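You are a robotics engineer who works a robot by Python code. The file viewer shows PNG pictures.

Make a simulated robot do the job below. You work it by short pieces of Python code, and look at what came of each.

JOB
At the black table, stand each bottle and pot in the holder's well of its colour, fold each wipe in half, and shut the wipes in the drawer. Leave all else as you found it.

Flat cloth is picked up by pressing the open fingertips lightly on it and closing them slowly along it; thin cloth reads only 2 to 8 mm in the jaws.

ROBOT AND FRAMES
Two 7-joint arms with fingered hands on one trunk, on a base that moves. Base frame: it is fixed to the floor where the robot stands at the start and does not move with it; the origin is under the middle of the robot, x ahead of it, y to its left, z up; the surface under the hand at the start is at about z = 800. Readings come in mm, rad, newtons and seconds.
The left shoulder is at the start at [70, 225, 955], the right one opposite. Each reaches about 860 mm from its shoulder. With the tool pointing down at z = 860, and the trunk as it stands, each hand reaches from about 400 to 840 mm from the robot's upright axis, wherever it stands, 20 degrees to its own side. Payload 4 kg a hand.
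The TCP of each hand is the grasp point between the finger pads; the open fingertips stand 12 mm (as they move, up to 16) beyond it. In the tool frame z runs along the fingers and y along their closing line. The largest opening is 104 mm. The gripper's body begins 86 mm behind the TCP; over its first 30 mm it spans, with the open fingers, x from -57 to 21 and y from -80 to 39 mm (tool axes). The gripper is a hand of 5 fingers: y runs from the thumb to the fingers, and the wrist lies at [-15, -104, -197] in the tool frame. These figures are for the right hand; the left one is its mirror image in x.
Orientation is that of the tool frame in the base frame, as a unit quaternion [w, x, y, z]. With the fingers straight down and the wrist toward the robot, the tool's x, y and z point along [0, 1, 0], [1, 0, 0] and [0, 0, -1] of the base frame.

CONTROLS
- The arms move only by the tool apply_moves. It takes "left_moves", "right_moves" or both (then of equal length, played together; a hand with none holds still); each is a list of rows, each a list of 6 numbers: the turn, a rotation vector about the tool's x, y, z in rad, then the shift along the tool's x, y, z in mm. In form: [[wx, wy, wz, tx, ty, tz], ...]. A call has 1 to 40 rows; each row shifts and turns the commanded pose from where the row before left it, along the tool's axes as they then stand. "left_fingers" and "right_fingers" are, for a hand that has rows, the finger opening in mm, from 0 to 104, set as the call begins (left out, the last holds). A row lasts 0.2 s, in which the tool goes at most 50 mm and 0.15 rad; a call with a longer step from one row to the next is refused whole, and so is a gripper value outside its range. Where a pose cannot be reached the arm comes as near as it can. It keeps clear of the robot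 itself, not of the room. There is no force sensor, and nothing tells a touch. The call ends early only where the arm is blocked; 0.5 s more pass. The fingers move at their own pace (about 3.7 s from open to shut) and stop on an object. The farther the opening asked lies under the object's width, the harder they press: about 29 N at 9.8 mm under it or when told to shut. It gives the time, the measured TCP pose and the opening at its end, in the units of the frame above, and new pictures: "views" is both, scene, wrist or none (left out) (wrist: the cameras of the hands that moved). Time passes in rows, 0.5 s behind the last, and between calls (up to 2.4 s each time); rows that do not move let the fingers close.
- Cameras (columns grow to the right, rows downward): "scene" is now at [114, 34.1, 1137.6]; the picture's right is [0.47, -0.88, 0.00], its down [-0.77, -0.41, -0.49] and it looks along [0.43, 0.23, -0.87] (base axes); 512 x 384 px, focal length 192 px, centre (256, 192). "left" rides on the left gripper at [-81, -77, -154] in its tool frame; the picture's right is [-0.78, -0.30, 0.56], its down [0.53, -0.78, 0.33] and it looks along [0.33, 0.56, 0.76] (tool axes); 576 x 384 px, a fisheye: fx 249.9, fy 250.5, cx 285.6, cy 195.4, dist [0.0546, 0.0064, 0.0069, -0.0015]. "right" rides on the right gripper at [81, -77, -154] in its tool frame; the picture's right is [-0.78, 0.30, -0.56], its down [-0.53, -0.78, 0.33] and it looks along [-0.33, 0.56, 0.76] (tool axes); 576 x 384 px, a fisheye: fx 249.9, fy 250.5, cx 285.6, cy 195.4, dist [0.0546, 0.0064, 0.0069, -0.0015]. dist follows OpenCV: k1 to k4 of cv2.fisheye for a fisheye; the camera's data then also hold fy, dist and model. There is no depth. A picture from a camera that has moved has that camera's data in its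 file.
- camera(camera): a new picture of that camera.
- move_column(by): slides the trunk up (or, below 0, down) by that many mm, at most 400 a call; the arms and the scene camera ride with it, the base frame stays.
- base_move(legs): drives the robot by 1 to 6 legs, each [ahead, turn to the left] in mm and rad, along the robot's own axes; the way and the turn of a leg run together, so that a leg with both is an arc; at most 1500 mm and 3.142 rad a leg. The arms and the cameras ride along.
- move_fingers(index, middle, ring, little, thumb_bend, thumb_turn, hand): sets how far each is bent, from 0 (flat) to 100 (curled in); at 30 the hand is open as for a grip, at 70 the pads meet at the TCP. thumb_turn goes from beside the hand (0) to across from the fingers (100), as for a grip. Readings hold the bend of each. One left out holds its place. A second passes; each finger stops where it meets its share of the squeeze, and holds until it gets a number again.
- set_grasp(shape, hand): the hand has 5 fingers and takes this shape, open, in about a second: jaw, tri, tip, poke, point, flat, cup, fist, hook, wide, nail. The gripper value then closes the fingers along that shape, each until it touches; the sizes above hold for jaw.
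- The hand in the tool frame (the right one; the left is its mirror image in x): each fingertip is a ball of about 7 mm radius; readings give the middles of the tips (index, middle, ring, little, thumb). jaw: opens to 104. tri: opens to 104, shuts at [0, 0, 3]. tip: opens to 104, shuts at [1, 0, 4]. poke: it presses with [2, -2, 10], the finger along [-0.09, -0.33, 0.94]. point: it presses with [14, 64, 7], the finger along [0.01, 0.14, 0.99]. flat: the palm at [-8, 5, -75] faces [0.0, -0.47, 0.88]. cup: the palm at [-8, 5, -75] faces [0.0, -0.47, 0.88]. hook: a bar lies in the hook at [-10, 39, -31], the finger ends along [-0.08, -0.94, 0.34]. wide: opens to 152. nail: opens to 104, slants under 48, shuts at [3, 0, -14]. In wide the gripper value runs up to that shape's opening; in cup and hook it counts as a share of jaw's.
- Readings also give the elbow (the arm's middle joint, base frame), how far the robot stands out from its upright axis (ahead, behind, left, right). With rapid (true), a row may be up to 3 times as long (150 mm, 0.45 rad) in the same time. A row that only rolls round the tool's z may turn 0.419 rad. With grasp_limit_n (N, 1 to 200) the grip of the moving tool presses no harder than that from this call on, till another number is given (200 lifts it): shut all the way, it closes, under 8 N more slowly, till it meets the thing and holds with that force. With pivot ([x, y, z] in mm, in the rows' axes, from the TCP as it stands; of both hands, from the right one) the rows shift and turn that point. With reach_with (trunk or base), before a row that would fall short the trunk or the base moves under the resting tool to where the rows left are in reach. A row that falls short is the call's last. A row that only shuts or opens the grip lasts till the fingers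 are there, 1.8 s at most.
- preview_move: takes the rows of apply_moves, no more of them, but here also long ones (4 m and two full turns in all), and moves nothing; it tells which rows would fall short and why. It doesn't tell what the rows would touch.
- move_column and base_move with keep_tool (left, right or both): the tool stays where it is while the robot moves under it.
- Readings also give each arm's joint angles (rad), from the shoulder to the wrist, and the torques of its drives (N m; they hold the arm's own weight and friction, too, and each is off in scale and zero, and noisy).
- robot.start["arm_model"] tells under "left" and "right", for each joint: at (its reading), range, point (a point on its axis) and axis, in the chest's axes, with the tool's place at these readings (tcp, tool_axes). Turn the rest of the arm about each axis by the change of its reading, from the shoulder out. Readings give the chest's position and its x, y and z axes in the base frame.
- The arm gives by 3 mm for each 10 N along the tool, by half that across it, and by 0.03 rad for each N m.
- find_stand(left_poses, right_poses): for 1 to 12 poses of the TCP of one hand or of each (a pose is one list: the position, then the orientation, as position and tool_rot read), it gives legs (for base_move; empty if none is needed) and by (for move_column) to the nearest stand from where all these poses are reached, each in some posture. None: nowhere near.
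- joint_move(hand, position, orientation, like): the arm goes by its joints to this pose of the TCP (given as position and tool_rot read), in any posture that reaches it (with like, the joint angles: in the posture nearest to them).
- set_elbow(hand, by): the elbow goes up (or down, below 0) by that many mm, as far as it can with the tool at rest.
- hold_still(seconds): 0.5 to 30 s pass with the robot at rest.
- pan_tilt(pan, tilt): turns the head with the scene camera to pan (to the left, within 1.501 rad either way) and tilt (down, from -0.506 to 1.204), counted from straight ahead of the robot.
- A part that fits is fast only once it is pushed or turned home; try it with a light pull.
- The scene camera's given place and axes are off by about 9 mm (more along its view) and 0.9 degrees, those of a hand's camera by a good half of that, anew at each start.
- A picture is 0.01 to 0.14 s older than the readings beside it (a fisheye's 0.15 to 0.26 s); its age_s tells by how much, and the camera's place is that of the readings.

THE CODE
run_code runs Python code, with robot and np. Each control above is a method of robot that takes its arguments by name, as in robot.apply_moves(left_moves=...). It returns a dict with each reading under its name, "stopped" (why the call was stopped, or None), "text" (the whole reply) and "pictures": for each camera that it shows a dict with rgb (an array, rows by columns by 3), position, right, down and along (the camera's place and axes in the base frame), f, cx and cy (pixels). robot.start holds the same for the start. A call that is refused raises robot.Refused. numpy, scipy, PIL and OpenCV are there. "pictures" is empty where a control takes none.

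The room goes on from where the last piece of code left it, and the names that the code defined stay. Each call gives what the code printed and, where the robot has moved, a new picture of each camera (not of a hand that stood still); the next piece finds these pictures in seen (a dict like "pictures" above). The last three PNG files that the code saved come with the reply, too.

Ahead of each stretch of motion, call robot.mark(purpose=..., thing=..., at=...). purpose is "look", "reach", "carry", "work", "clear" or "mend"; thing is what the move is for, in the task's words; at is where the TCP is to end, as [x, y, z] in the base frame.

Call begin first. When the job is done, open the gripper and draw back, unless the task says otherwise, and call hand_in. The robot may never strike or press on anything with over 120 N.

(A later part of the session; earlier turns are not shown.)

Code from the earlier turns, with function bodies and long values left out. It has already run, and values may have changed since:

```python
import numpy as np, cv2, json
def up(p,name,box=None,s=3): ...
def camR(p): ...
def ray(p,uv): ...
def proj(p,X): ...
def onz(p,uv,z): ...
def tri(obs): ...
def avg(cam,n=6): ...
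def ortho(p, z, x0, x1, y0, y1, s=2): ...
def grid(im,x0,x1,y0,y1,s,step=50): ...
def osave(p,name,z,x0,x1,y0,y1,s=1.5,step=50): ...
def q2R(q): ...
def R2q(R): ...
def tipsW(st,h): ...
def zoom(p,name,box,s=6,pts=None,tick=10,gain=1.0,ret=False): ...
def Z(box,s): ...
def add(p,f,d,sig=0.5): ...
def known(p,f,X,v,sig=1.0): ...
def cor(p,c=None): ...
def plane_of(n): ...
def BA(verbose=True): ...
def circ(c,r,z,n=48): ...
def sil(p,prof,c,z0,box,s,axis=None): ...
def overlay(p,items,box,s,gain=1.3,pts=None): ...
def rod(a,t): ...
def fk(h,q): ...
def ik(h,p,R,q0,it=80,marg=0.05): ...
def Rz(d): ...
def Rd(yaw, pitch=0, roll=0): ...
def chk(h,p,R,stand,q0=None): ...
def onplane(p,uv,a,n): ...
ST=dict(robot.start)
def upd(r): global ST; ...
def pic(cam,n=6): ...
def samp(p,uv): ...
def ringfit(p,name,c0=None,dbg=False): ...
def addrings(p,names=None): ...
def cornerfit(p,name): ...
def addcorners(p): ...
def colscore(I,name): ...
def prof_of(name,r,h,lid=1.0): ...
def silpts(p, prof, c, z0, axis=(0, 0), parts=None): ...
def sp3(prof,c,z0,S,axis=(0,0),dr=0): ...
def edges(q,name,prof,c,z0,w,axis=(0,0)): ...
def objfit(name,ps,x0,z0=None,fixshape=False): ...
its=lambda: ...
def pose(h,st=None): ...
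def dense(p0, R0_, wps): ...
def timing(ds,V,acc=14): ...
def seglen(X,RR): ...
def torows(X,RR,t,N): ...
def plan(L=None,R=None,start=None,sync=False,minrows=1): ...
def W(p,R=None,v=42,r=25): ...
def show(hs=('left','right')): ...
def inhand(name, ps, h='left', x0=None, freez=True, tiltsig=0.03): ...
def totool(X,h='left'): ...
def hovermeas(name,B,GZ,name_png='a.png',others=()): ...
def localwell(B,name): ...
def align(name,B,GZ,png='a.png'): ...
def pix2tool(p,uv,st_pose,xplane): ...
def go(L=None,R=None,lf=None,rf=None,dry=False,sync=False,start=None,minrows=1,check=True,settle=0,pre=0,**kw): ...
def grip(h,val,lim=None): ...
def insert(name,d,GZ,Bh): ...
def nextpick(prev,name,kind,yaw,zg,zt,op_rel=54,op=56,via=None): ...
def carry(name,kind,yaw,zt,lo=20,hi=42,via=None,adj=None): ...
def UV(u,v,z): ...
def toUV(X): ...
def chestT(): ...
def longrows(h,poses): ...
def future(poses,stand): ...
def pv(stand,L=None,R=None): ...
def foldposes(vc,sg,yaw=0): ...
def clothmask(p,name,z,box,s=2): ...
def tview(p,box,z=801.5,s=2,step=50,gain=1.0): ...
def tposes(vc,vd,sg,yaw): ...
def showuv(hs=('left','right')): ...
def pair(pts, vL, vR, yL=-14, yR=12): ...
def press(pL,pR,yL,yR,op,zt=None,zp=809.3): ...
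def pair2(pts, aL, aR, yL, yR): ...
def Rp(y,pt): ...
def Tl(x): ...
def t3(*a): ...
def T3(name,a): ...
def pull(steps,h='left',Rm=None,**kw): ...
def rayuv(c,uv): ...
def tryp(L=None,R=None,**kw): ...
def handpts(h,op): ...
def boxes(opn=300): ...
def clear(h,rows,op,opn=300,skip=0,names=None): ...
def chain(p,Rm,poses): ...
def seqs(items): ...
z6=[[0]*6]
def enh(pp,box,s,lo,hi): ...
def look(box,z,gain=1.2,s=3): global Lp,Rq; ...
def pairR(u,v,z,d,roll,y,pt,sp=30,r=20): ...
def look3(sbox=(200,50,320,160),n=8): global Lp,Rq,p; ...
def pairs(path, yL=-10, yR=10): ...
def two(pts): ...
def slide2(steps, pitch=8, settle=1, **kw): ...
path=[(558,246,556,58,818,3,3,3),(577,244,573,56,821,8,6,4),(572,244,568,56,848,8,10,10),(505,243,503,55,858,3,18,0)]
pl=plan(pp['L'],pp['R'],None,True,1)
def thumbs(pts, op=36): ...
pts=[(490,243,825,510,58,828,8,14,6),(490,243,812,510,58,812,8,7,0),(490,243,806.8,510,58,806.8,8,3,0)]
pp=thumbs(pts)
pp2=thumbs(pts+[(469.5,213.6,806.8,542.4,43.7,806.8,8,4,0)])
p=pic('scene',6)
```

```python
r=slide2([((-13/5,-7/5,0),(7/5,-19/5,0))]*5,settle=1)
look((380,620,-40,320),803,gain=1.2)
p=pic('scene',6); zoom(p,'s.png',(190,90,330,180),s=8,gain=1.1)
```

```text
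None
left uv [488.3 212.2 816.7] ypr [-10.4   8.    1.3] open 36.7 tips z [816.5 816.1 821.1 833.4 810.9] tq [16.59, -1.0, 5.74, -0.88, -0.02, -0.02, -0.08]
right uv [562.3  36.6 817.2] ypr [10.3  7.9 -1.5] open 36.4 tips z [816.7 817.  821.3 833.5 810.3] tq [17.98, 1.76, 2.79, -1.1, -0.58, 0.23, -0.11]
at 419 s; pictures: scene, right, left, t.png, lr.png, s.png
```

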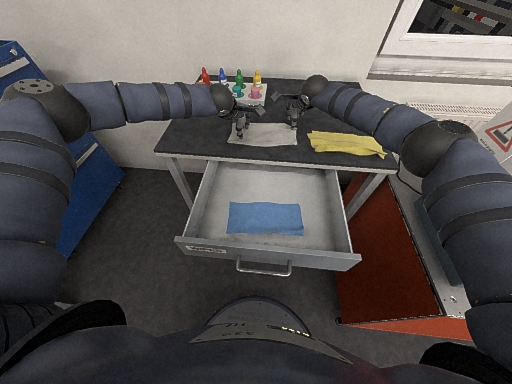

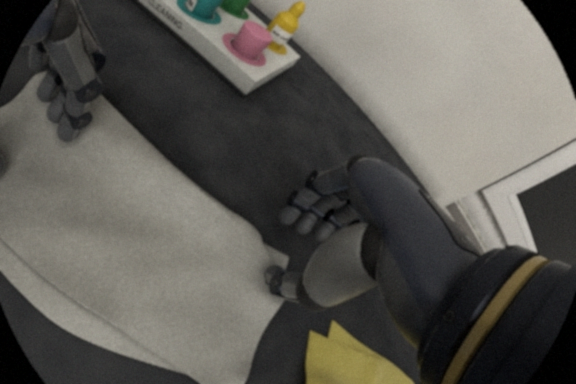

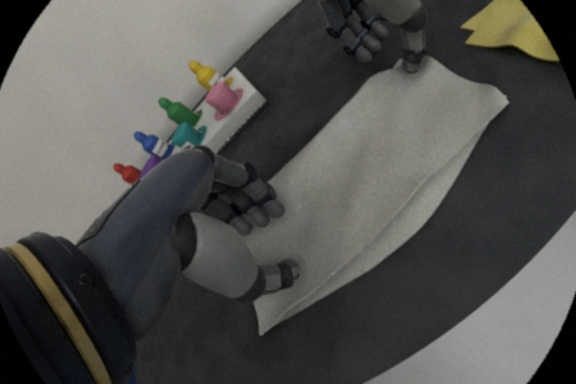

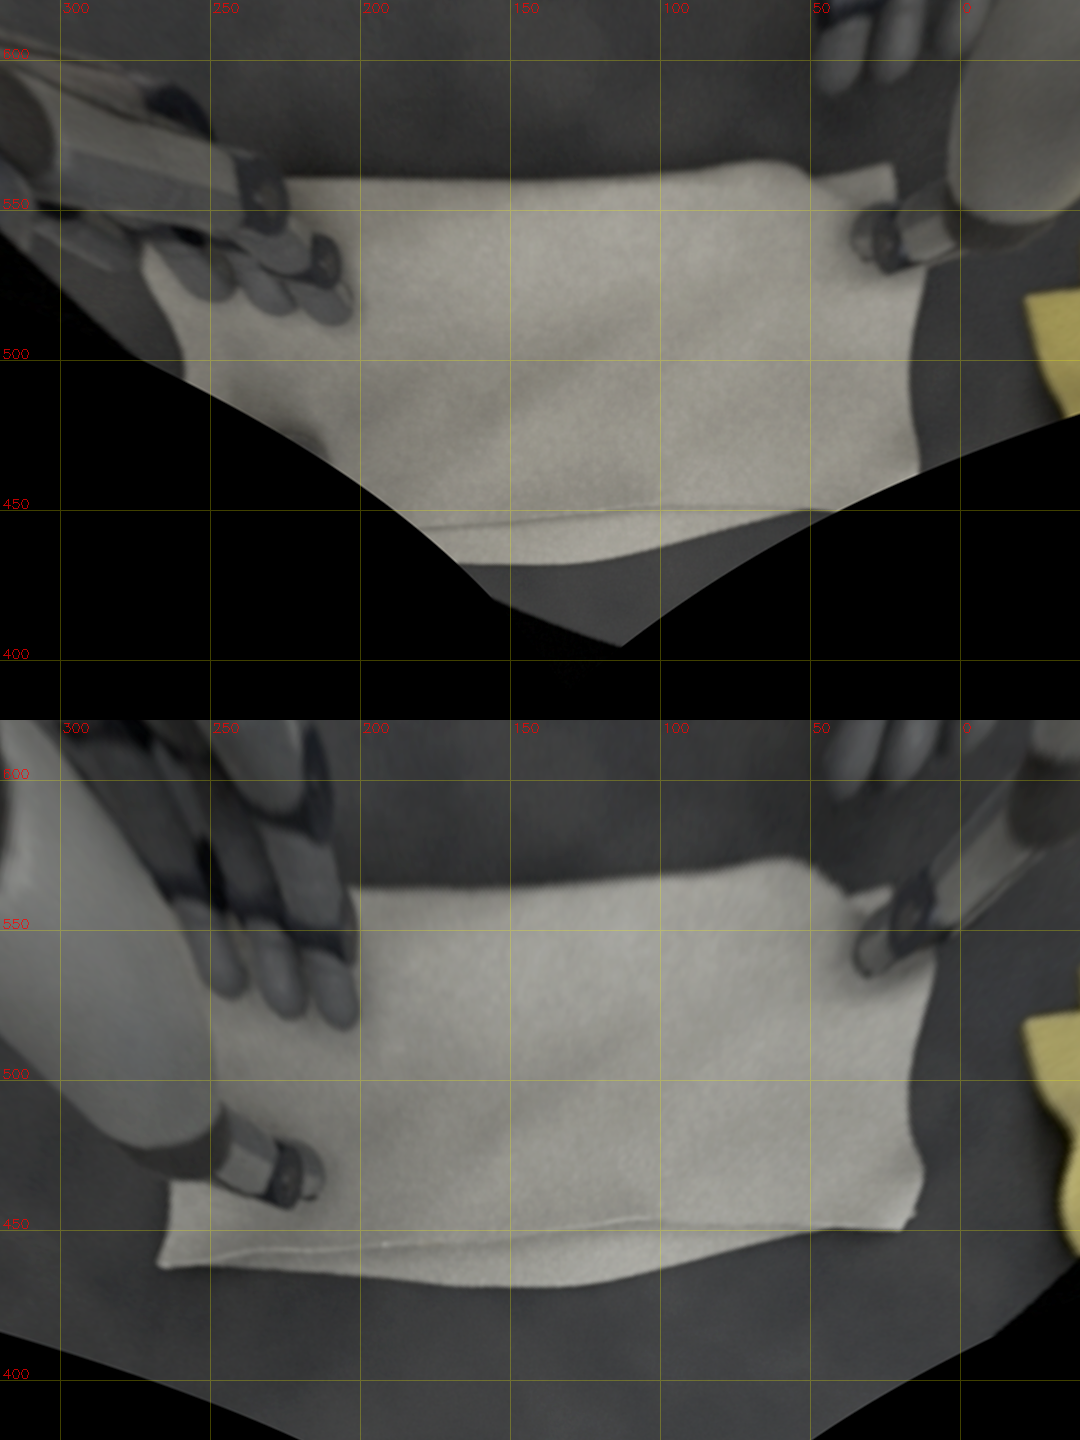

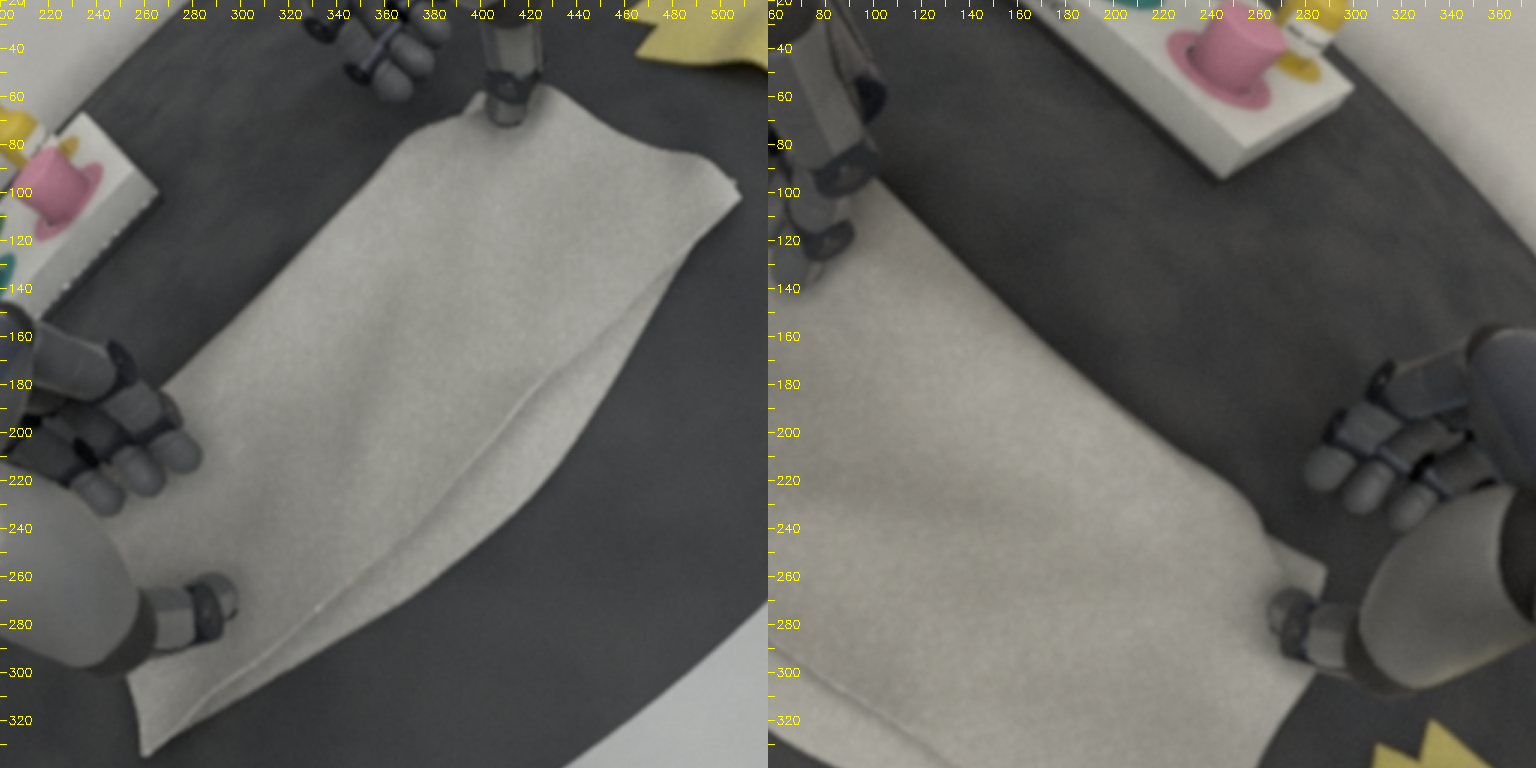

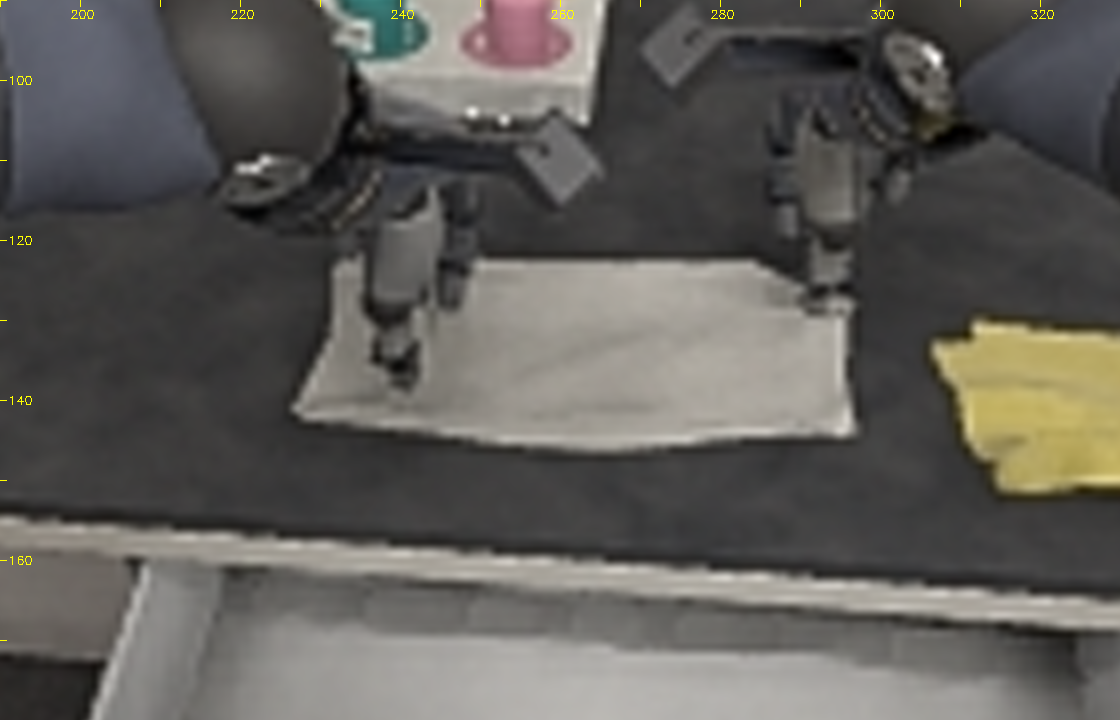

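```python
robot.mark(purpose="reach",thing="white wipe",at=UV(546,243,842).tolist())
pts=[(488,212,838,561,37,836,7,9,8),(543,243,846,545,56,846,3,13,0)]
pp=two(pts); print(tryp(pp['L'],pp['R'],sync=True))
r=go(**pp,sync=True,settle=2,lf=32,rf=32); showuv()
look((420,620,-40,320),806,gain=1.2)
p=pic('scene',6); zoom(p,'s.png',(190,90,330,180),s=8,gain=1.1)
```

```text
(8, 'every row is in reach')
left [506.6 312.2 842.8] yaw/pitch/roll [-2.3  2.9  0.4] open 32.8 elbow [107.0, 445.0, 1074.0] q [1.65, 0.39, -1.82, 0.99, 1.39, -0.82, 0.57]
right [534.4 124.6 841.5] yaw/pitch/roll [17.5  3.1 -0.6] open 32.2 elbow [199.0, -131.0, 1048.0] q [1.56, 0.14, -1.62, 0.81, -1.95, 0.93, -2.51]
t 421.5 base [-229.5, 71.3, 0.132] chest z 1054.0
left uv [543.  243.4 842.8] ypr [-9.8  2.9  0.4] open 32.8 tips z [840.3 840.6 843.7 856.9 838.7] tq [20.42, -0.67, 6.32, -1.92, -0.38, 0.83, -0.04]
right uv [546.1  53.8 841.5] ypr [10.   3.1 -0.6] open 32.2 tips z [837.6 838.9 843.6 855.4 837.5] tq [21.53, 0.36, 4.48, 0.23, -0.33, -0.68, 0.14]
at 421 s; pictures: scene, right, left, t.png, lr.png, s.png
```

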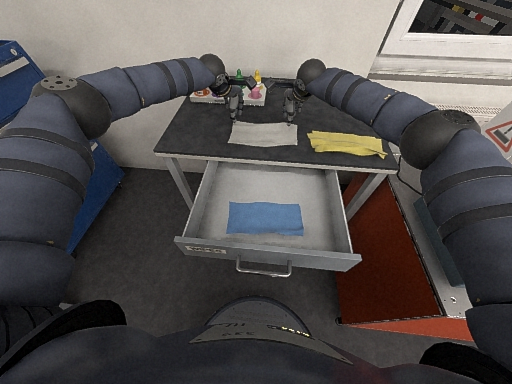

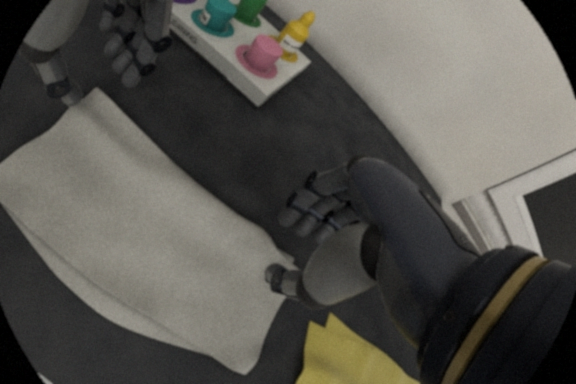

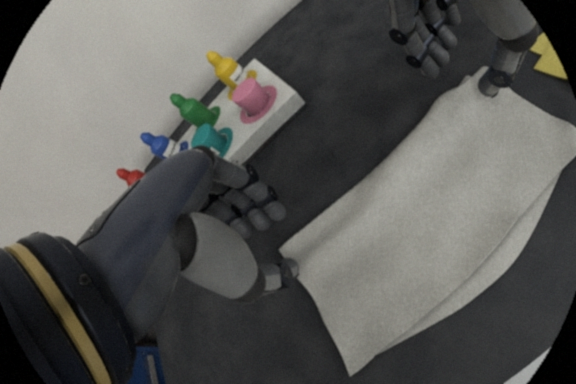

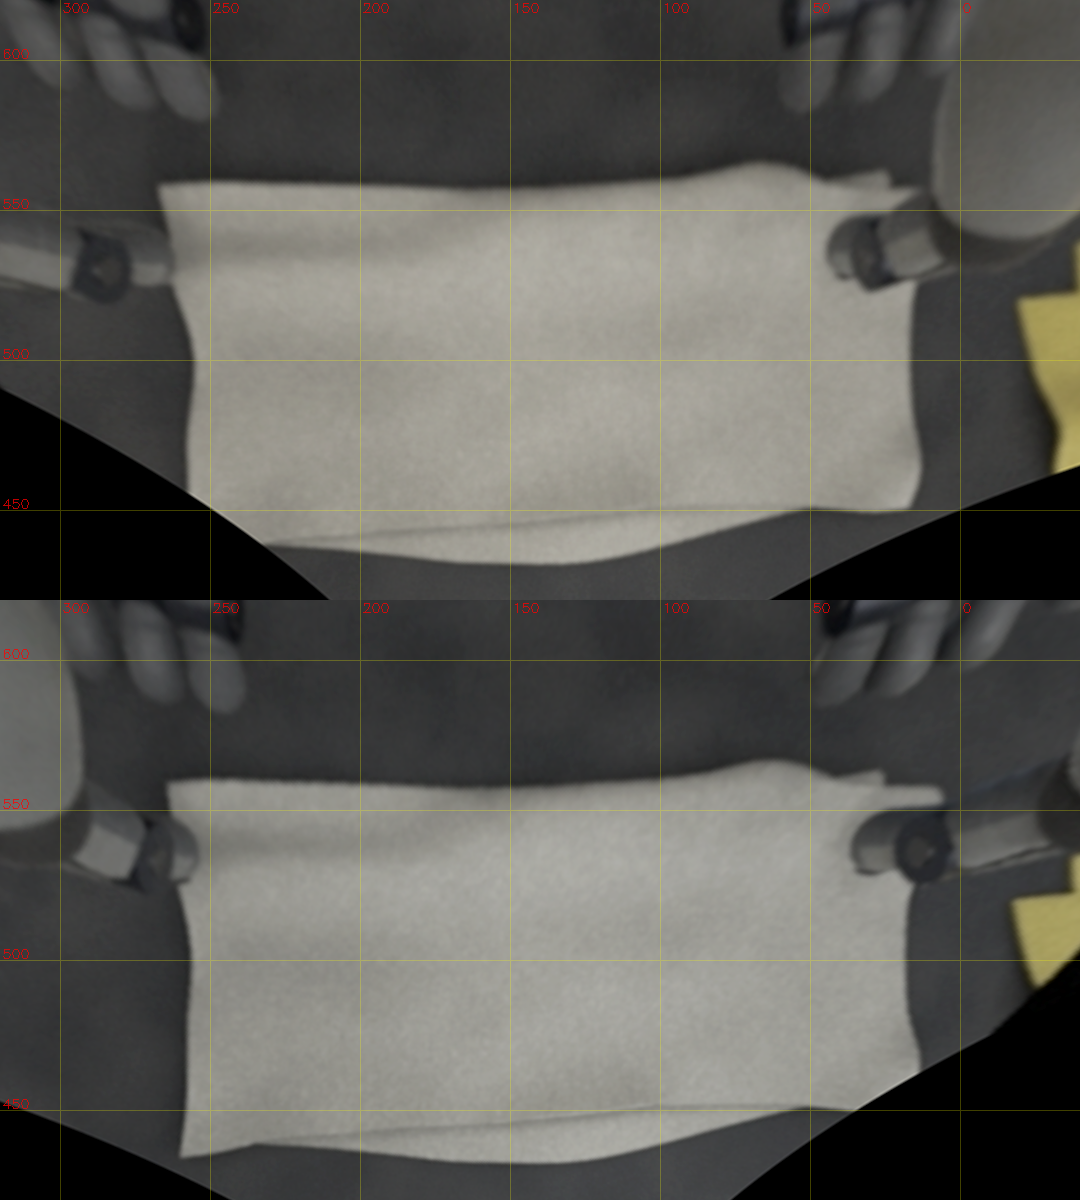

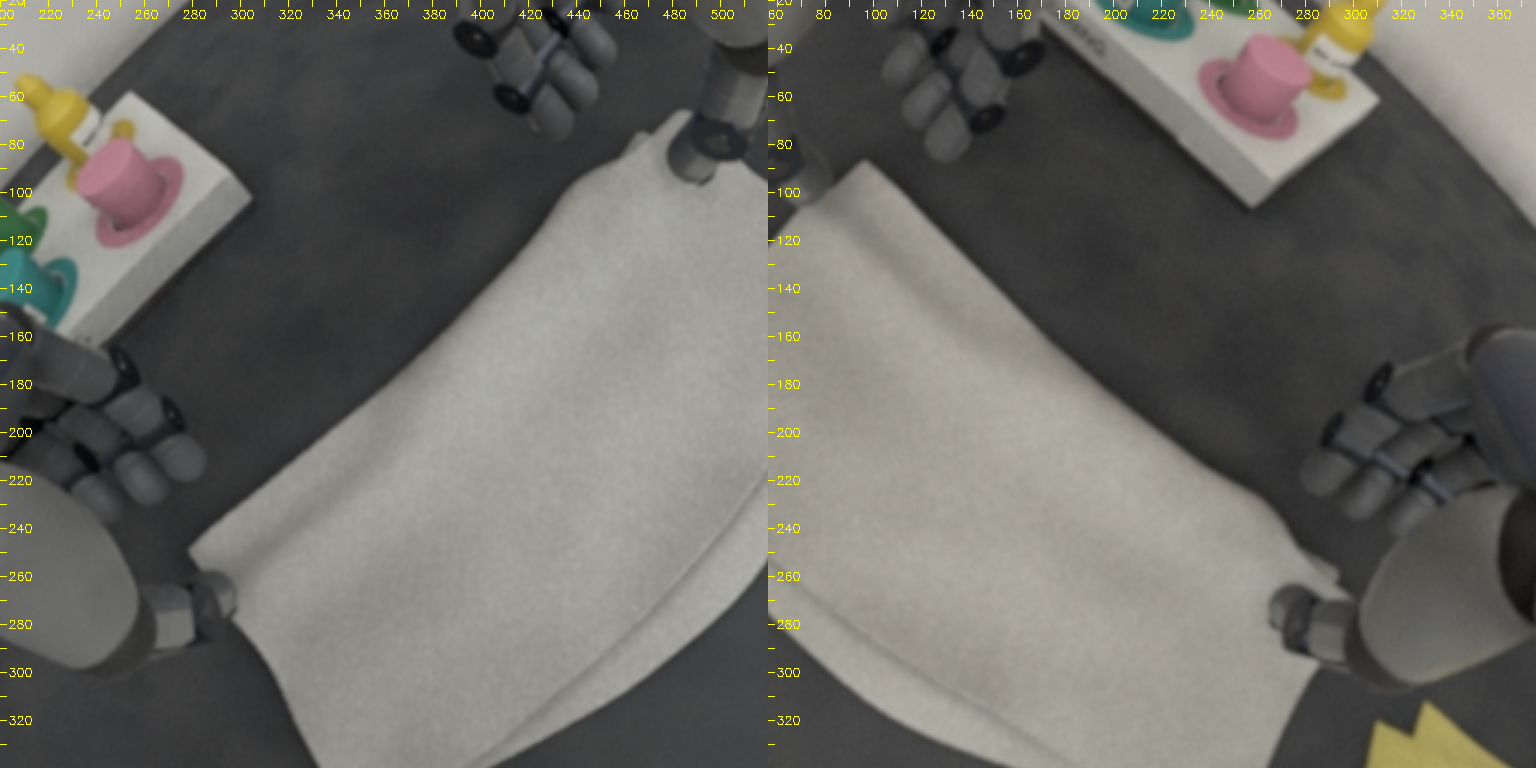

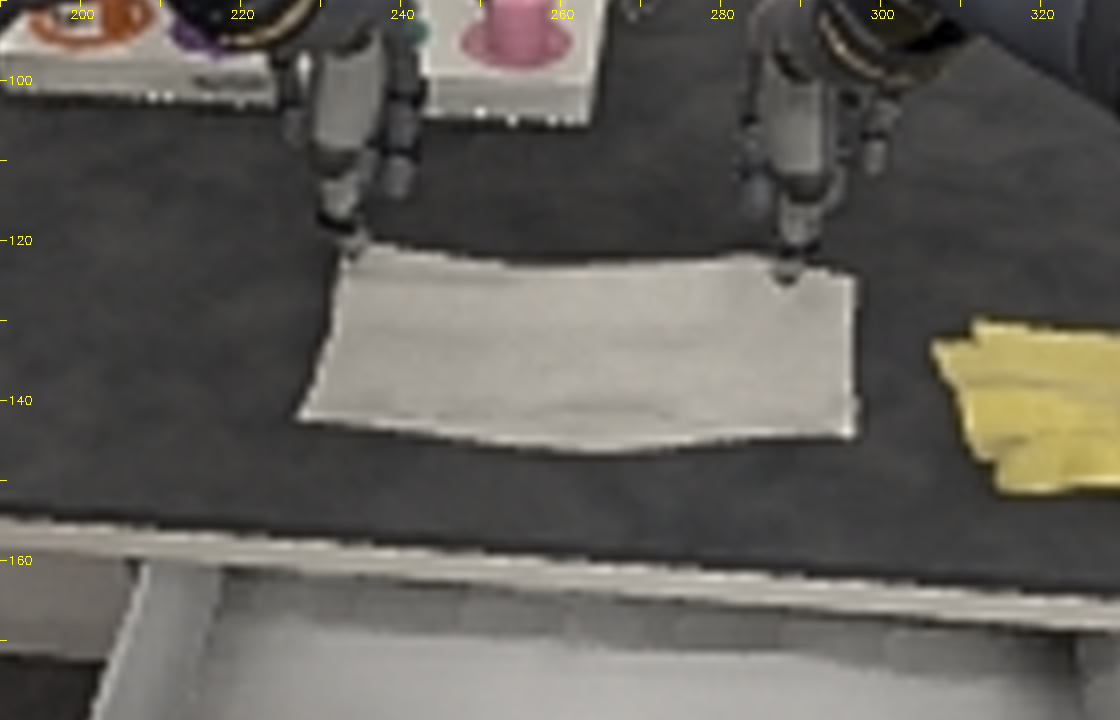

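```python
pts=[(555,240,824,559,54,824,0.5,12,0),(555,240,811.5,559,54,811.3,0.5,4,0)]
pp=two(pts); print(tryp(pp['L'],pp['R'],sync=True))
robot.mark(purpose="reach",thing="white wipe",at=UV(540,240,812).tolist())
r=go(**pp,sync=True,settle=1); showuv()
for h in ('left','right'): print(h,[toUV(x).round(1).tolist() for x in tipsW(ST,h)])
look((420,620,-40,320),806,gain=1.2)
```

```text
(6, 'every row is in reach')
left [518.8 310.3 813.2] yaw/pitch/roll [-2.8  0.6  0.2] open 32.8 elbow [119.0, 419.0, 1051.0] q [1.57, 0.3, -1.78, 0.8, 1.45, -0.81, 0.43]
right [546.7 126.4 813.2] yaw/pitch/roll [17.5  0.3 -0.2] open 32.4 elbow [194.0, -92.0, 1031.0] q [1.5, 0.02, -1.58, 0.55, -1.87, 0.9, -2.69]
t 423.2 base [-229.5, 71.3, 0.132] chest z 1054.0
left uv [554.9 239.9 813.2] ypr [-10.3   0.6   0.2] open 32.8 tips z [809.8 810.  813.1 826.1 810. ] tq [19.74, -0.8, 4.75, -1.36, -0.17, 0.45, 0.0]
right uv [558.5  54.  813.2] ypr [10.   0.3 -0.2] open 32.4 tips z [808.2 809.4 813.9 825.6 809.9] tq [20.14, -0.8, 2.34, 0.43, -0.07, -0.39, 0.13]
left [[575.9, 230.6, 809.8], [580.0, 246.4, 810.0], [583.0, 263.7, 813.1], [587.2, 278.1, 826.1], [531.9, 244.3, 810.0]]
right [[580.0, 64.5, 808.2], [583.2, 47.1, 809.4], [586.6, 30.6, 813.9], [591.4, 16.4, 825.6], [535.8, 50.5, 809.9]]
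at 423 s; pictures: scene, right, left, t.png, lr.png
```

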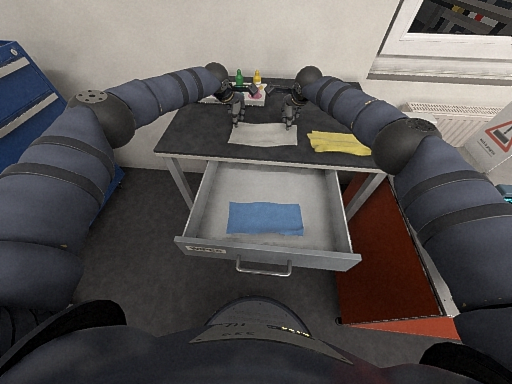

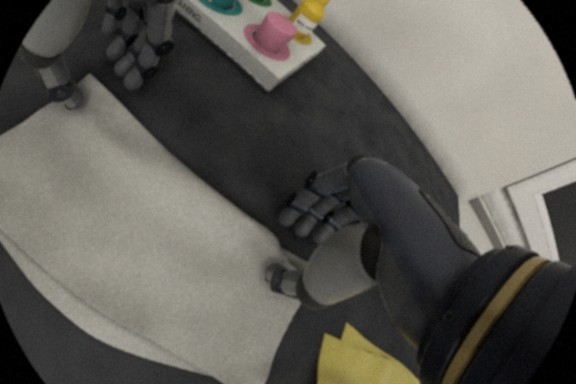

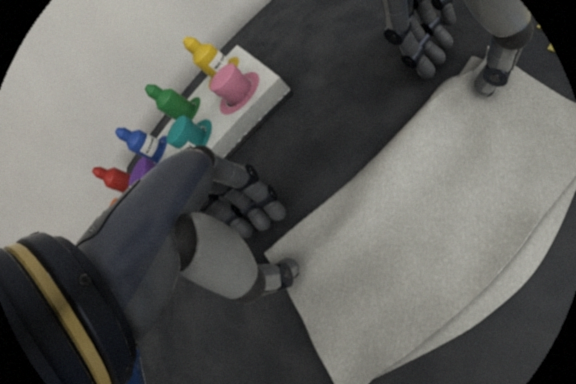

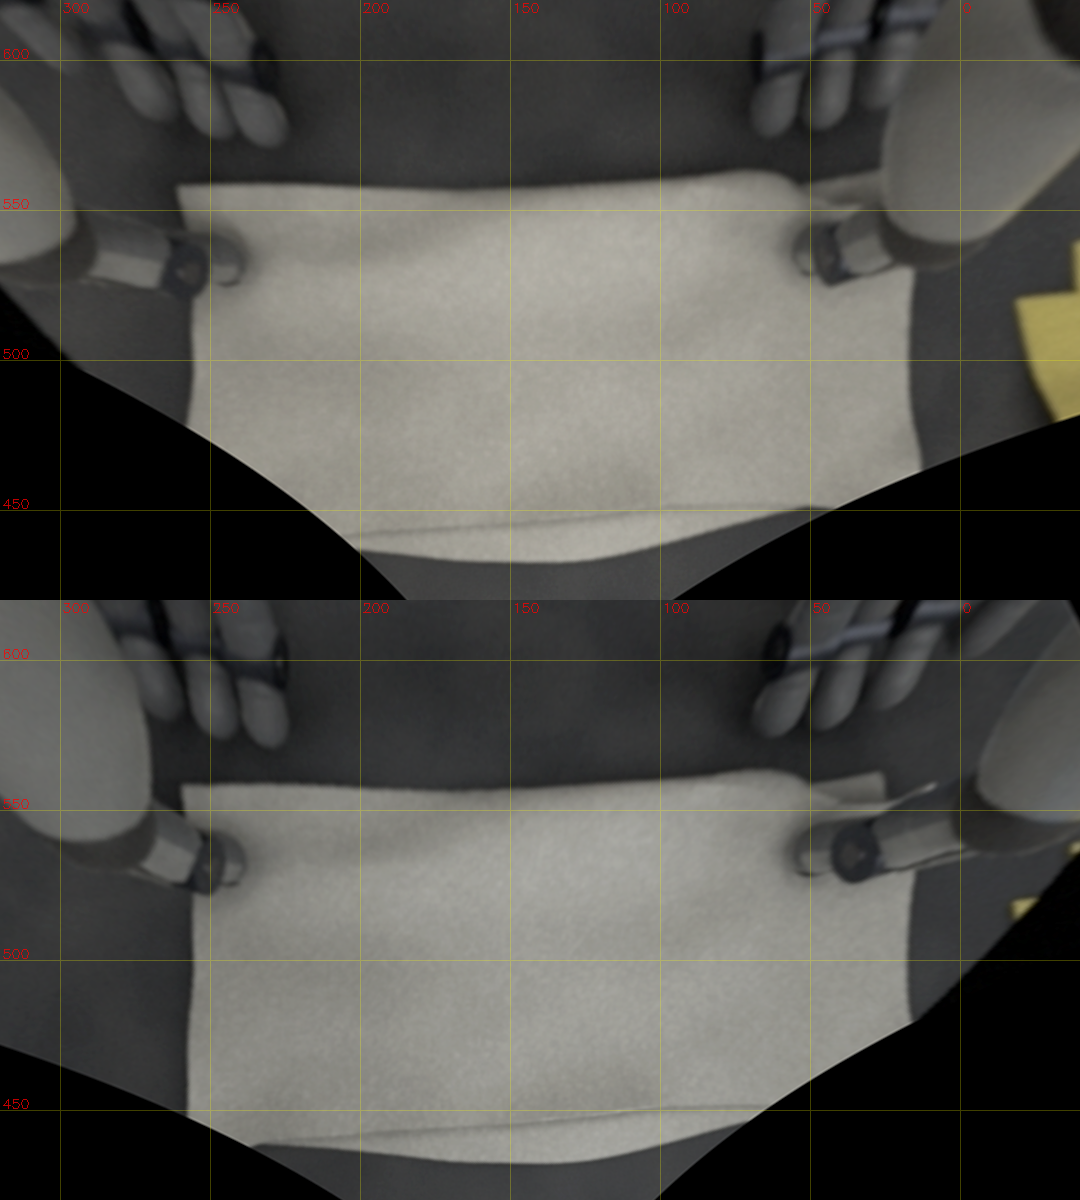

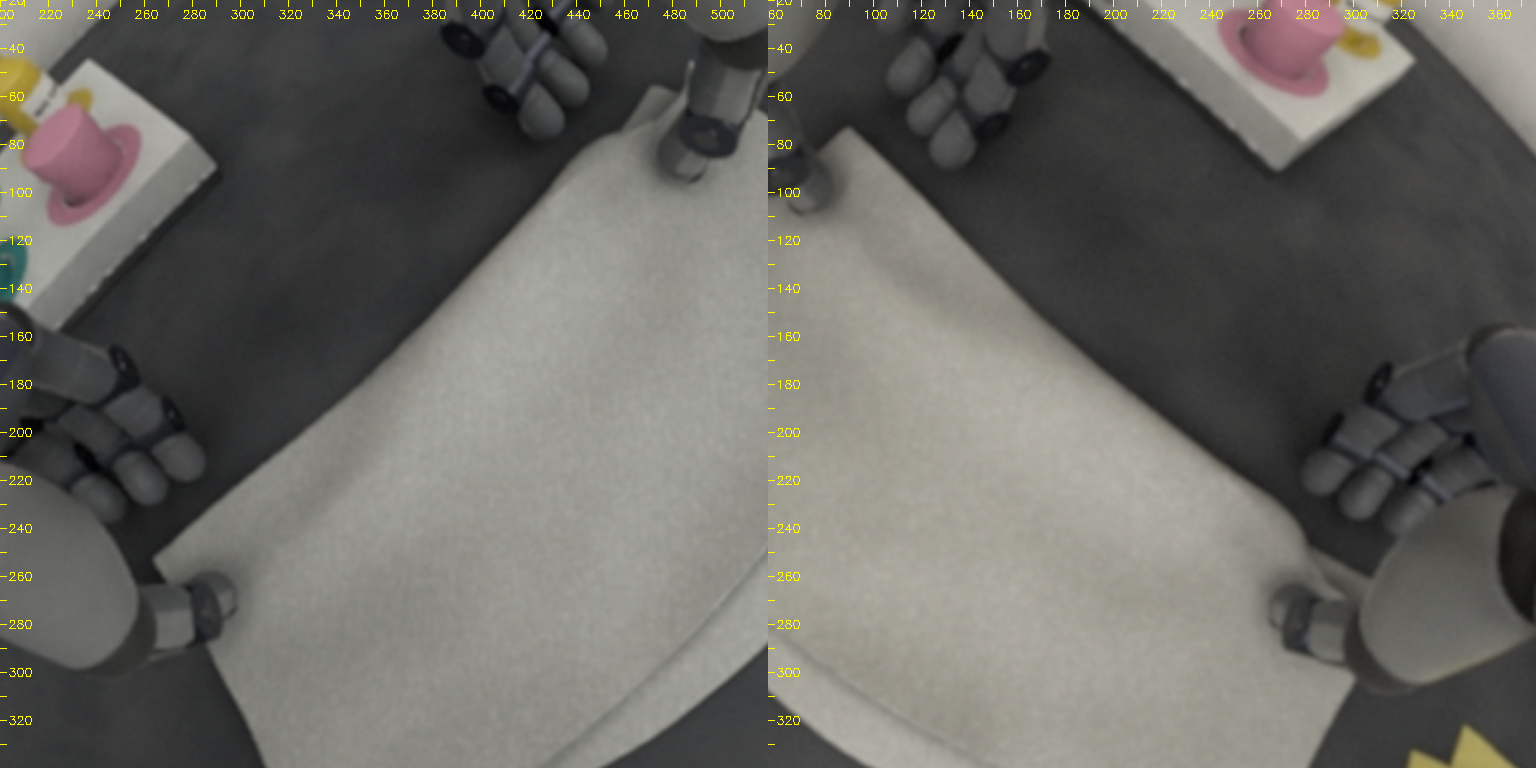

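```python
rows=[[0,0,0,0,-2.5,0]]*6+z6*3
r=upd(robot.apply_moves(left_moves=rows,right_moves=rows,left_fingers=0,right_fingers=0,grasp_limit_n=18)); showuv()
print(ST['right_fingertips'],ST['left_fingertips'])
look((420,620,-40,320),806,gain=1.2)
```

```text
left uv [539.8 240.6 813.9] ypr [-10.3   0.6   0. ] open 0.0 tips z [809.  809.1 813.9 826.4 810. ] tq [18.69, 0.51, 4.41, -1.87, -0.56, 0.27, -0.02]
right uv [543.6  52.5 813.7] ypr [10.1  0.5 -0.3] open 0.0 tips z [809.6 809.8 812.7 826.  810.3] tq [19.25, 0.63, 2.76, -0.38, -0.41, -0.05, -0.03]
[[2.2, 3.7, 4.1], [-12.9, 3.2, 4.0], [-27.4, -0.5, 1.2], [-42.1, 1.7, -12.0], [-1.2, -8.9, 3.3]] [[-5.3, 6.5, 5.0], [13.0, 1.9, 4.8], [27.8, 0.3, 0.0], [42.0, 2.8, -12.5], [1.7, -6.3, 3.8]]
at 426 s; pictures: scene, right, left, t.png, lr.png
```

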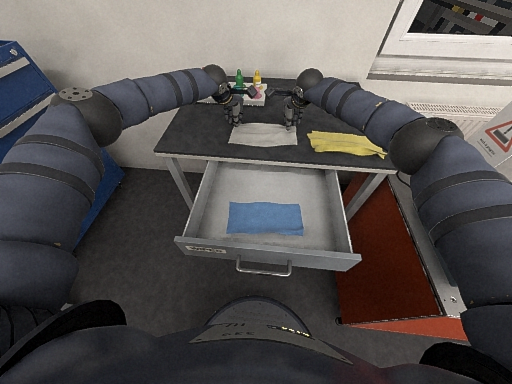

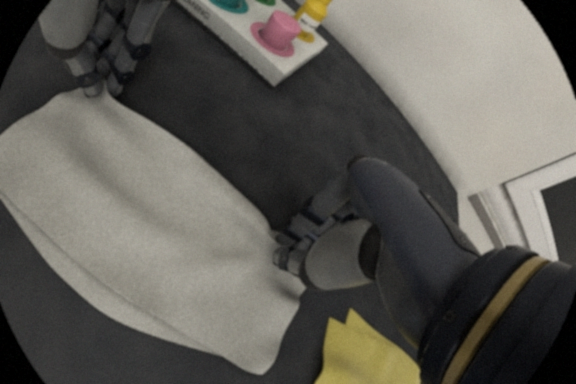

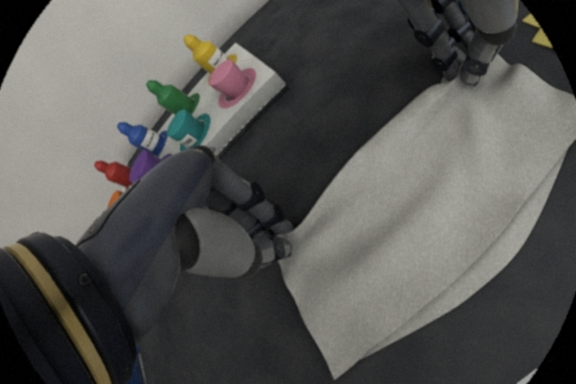

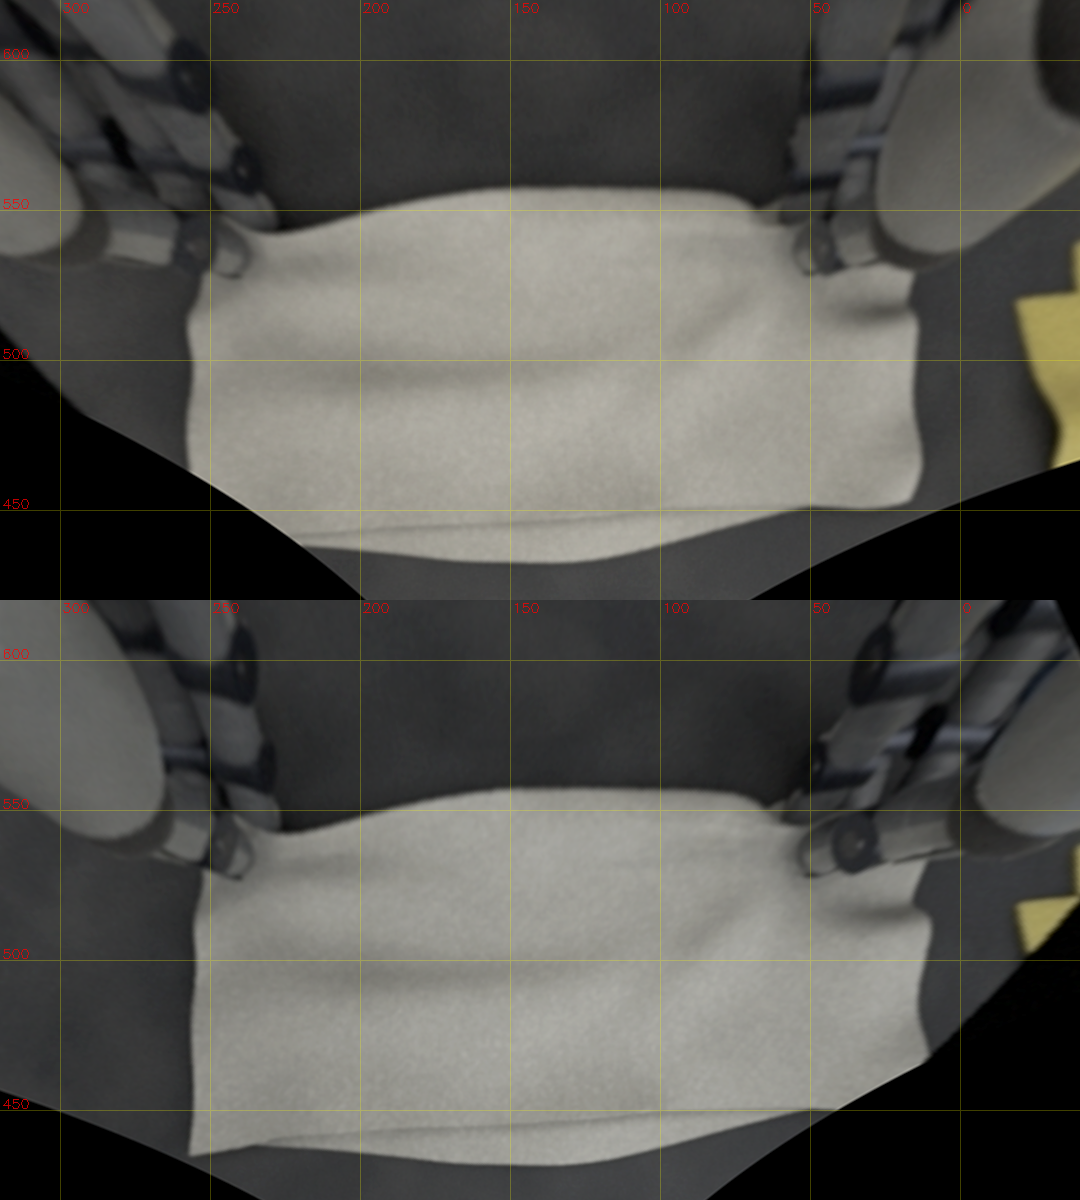

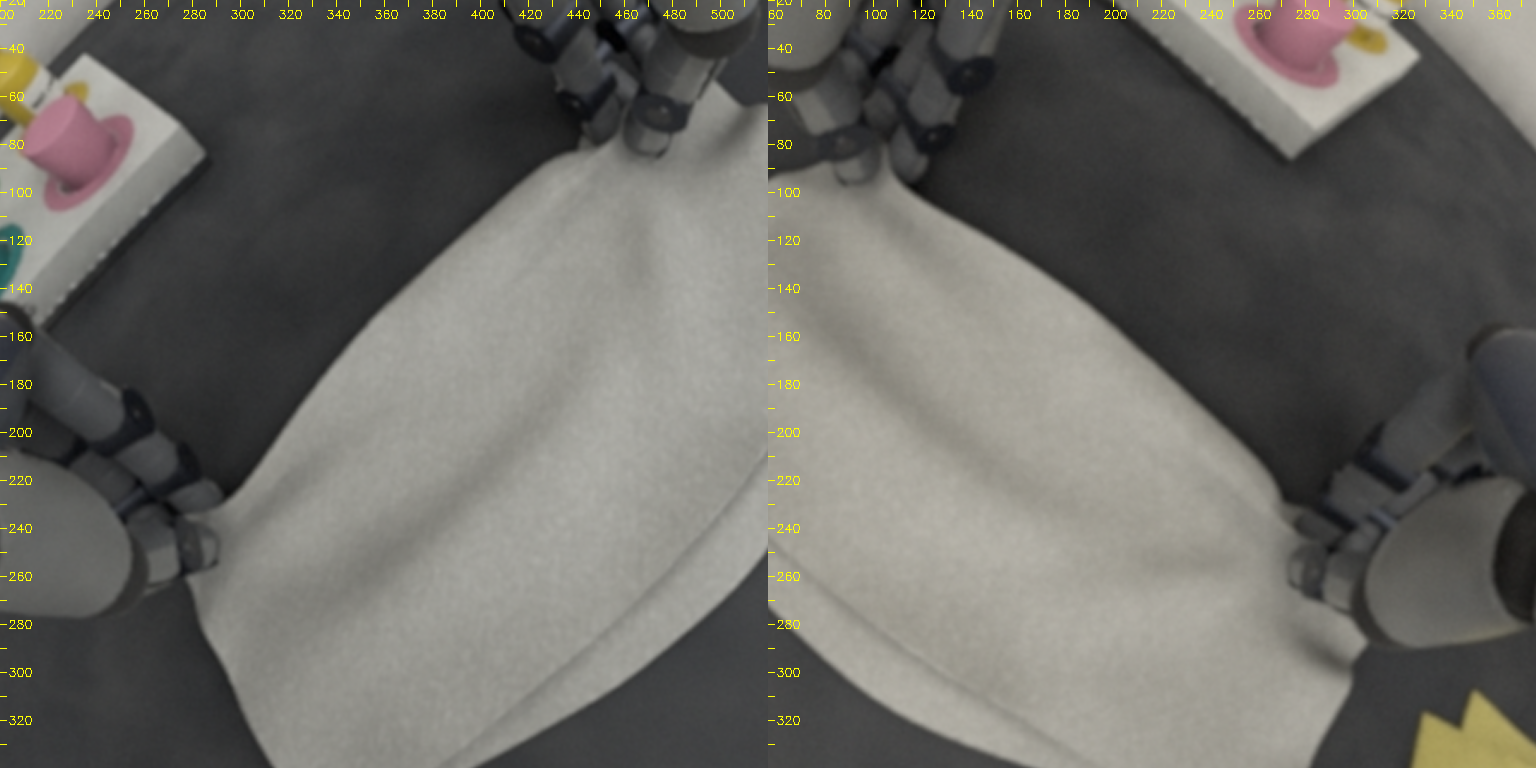

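```python
path=[(535,240,538,53,842,0,9,8),(490,238,492,51,920,-2,18,30),(430,232,431,46,945,-4,26,40),(260,224,261,38,905,-8,26,50),(172,222,173,36,822,-12,16,0)]
pp=pairs(path); print(tryp(pp['L'],pp['R'],sync=True))
lay=[(195,222,196,36,772,-12,13,15),(235,222,236,36,728,-10,13,20),(277,222,278,36,703,-7,10,0)]
pp2=pairs(path[1:]+lay); 
pl=plan(pp2['L'],pp2['R'],None,True,1); print(tryp(pp2['L'],pp2['R'],sync=True))
for h in pl: print(clear(h,pl[h][0],0,skip=3),clear(h,pl[h][0],36,skip=3))
```

```text
(26, 'every row is in reach')
(38, 'every row is in reach')
{'floor': (16.5, 37, [28.0, 8.0, 4.0]), 'table': (34.6, 37, [45.0, 48.0, -50.0])} {'floor': (14.3, 37, [28.0, 26.0, 4.0]), 'table': (34.6, 37, [45.0, 48.0, -50.0])}
{'floor': (16.5, 37, [-28.0, 8.0, 4.0]), 'table': (33.8, 37, [-45.0, 48.0, -50.0])} {'floor': (14.3, 37, [-28.0, 26.0, 4.0]), 'table': (33.8, 37, [-45.0, 48.0, -50.0])}
at 426 s; pictures: scene
```

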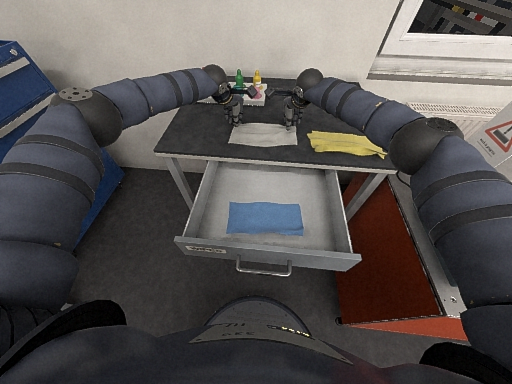

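```python
robot.mark(purpose="carry",thing="white wipe",at=UV(277,222,703).tolist())
r=go(**pp,sync=True,settle=2); showuv(); print(ST['right_fingertips'],ST['left_fingertips'])
look3((190,170,330,270),n=5)
```

```text
left [141.7 243.3 820.4] yaw/pitch/roll [ -2.5 -12.1  -1.8] open 0.0 elbow [8.0, 560.0, 1107.0] q [1.82, 0.84, -1.93, 2.39, 1.12, -1.24, 1.49]
right [166.9  57.3 821.3] yaw/pitch/roll [ 17.4 -12.2   2.3] open 0.0 elbow [168.0, -288.0, 1063.0] q [1.61, 0.63, -1.68, 2.3, -2.04, 1.43, -1.58]
t 431.3 base [-229.5, 71.3, 0.132] chest z 1055.1
left uv [172.2 222.7 820.4] ypr [-10.  -12.1  -1.8] open 0.0 tips z [814.6 814.9 819.5 830.7 817.9] tq [12.72, -1.54, 6.37, -0.96, -0.54, 0.1, -0.04]
right uv [173.   35.  821.3] ypr [  9.9 -12.2   2.3] open 0.0 tips z [816.6 815.1 819.2 831.  819.3] tq [13.8, -0.72, 5.43, 0.46, -0.39, -0.08, 0.07]
[[2.2, 3.7, 4.1], [-11.8, 3.1, 5.2], [-27.4, -0.5, 1.2], [-42.1, 1.7, -12.0], [-1.9, -7.6, 3.6]] [[-4.1, 6.7, 4.6], [13.0, 1.9, 4.8], [27.8, 0.3, 0.0], [42.0, 2.8, -12.5], [1.7, -6.3, 3.8]]
at 433 s; pictures: scene, right, left, lr.png, s.png
```

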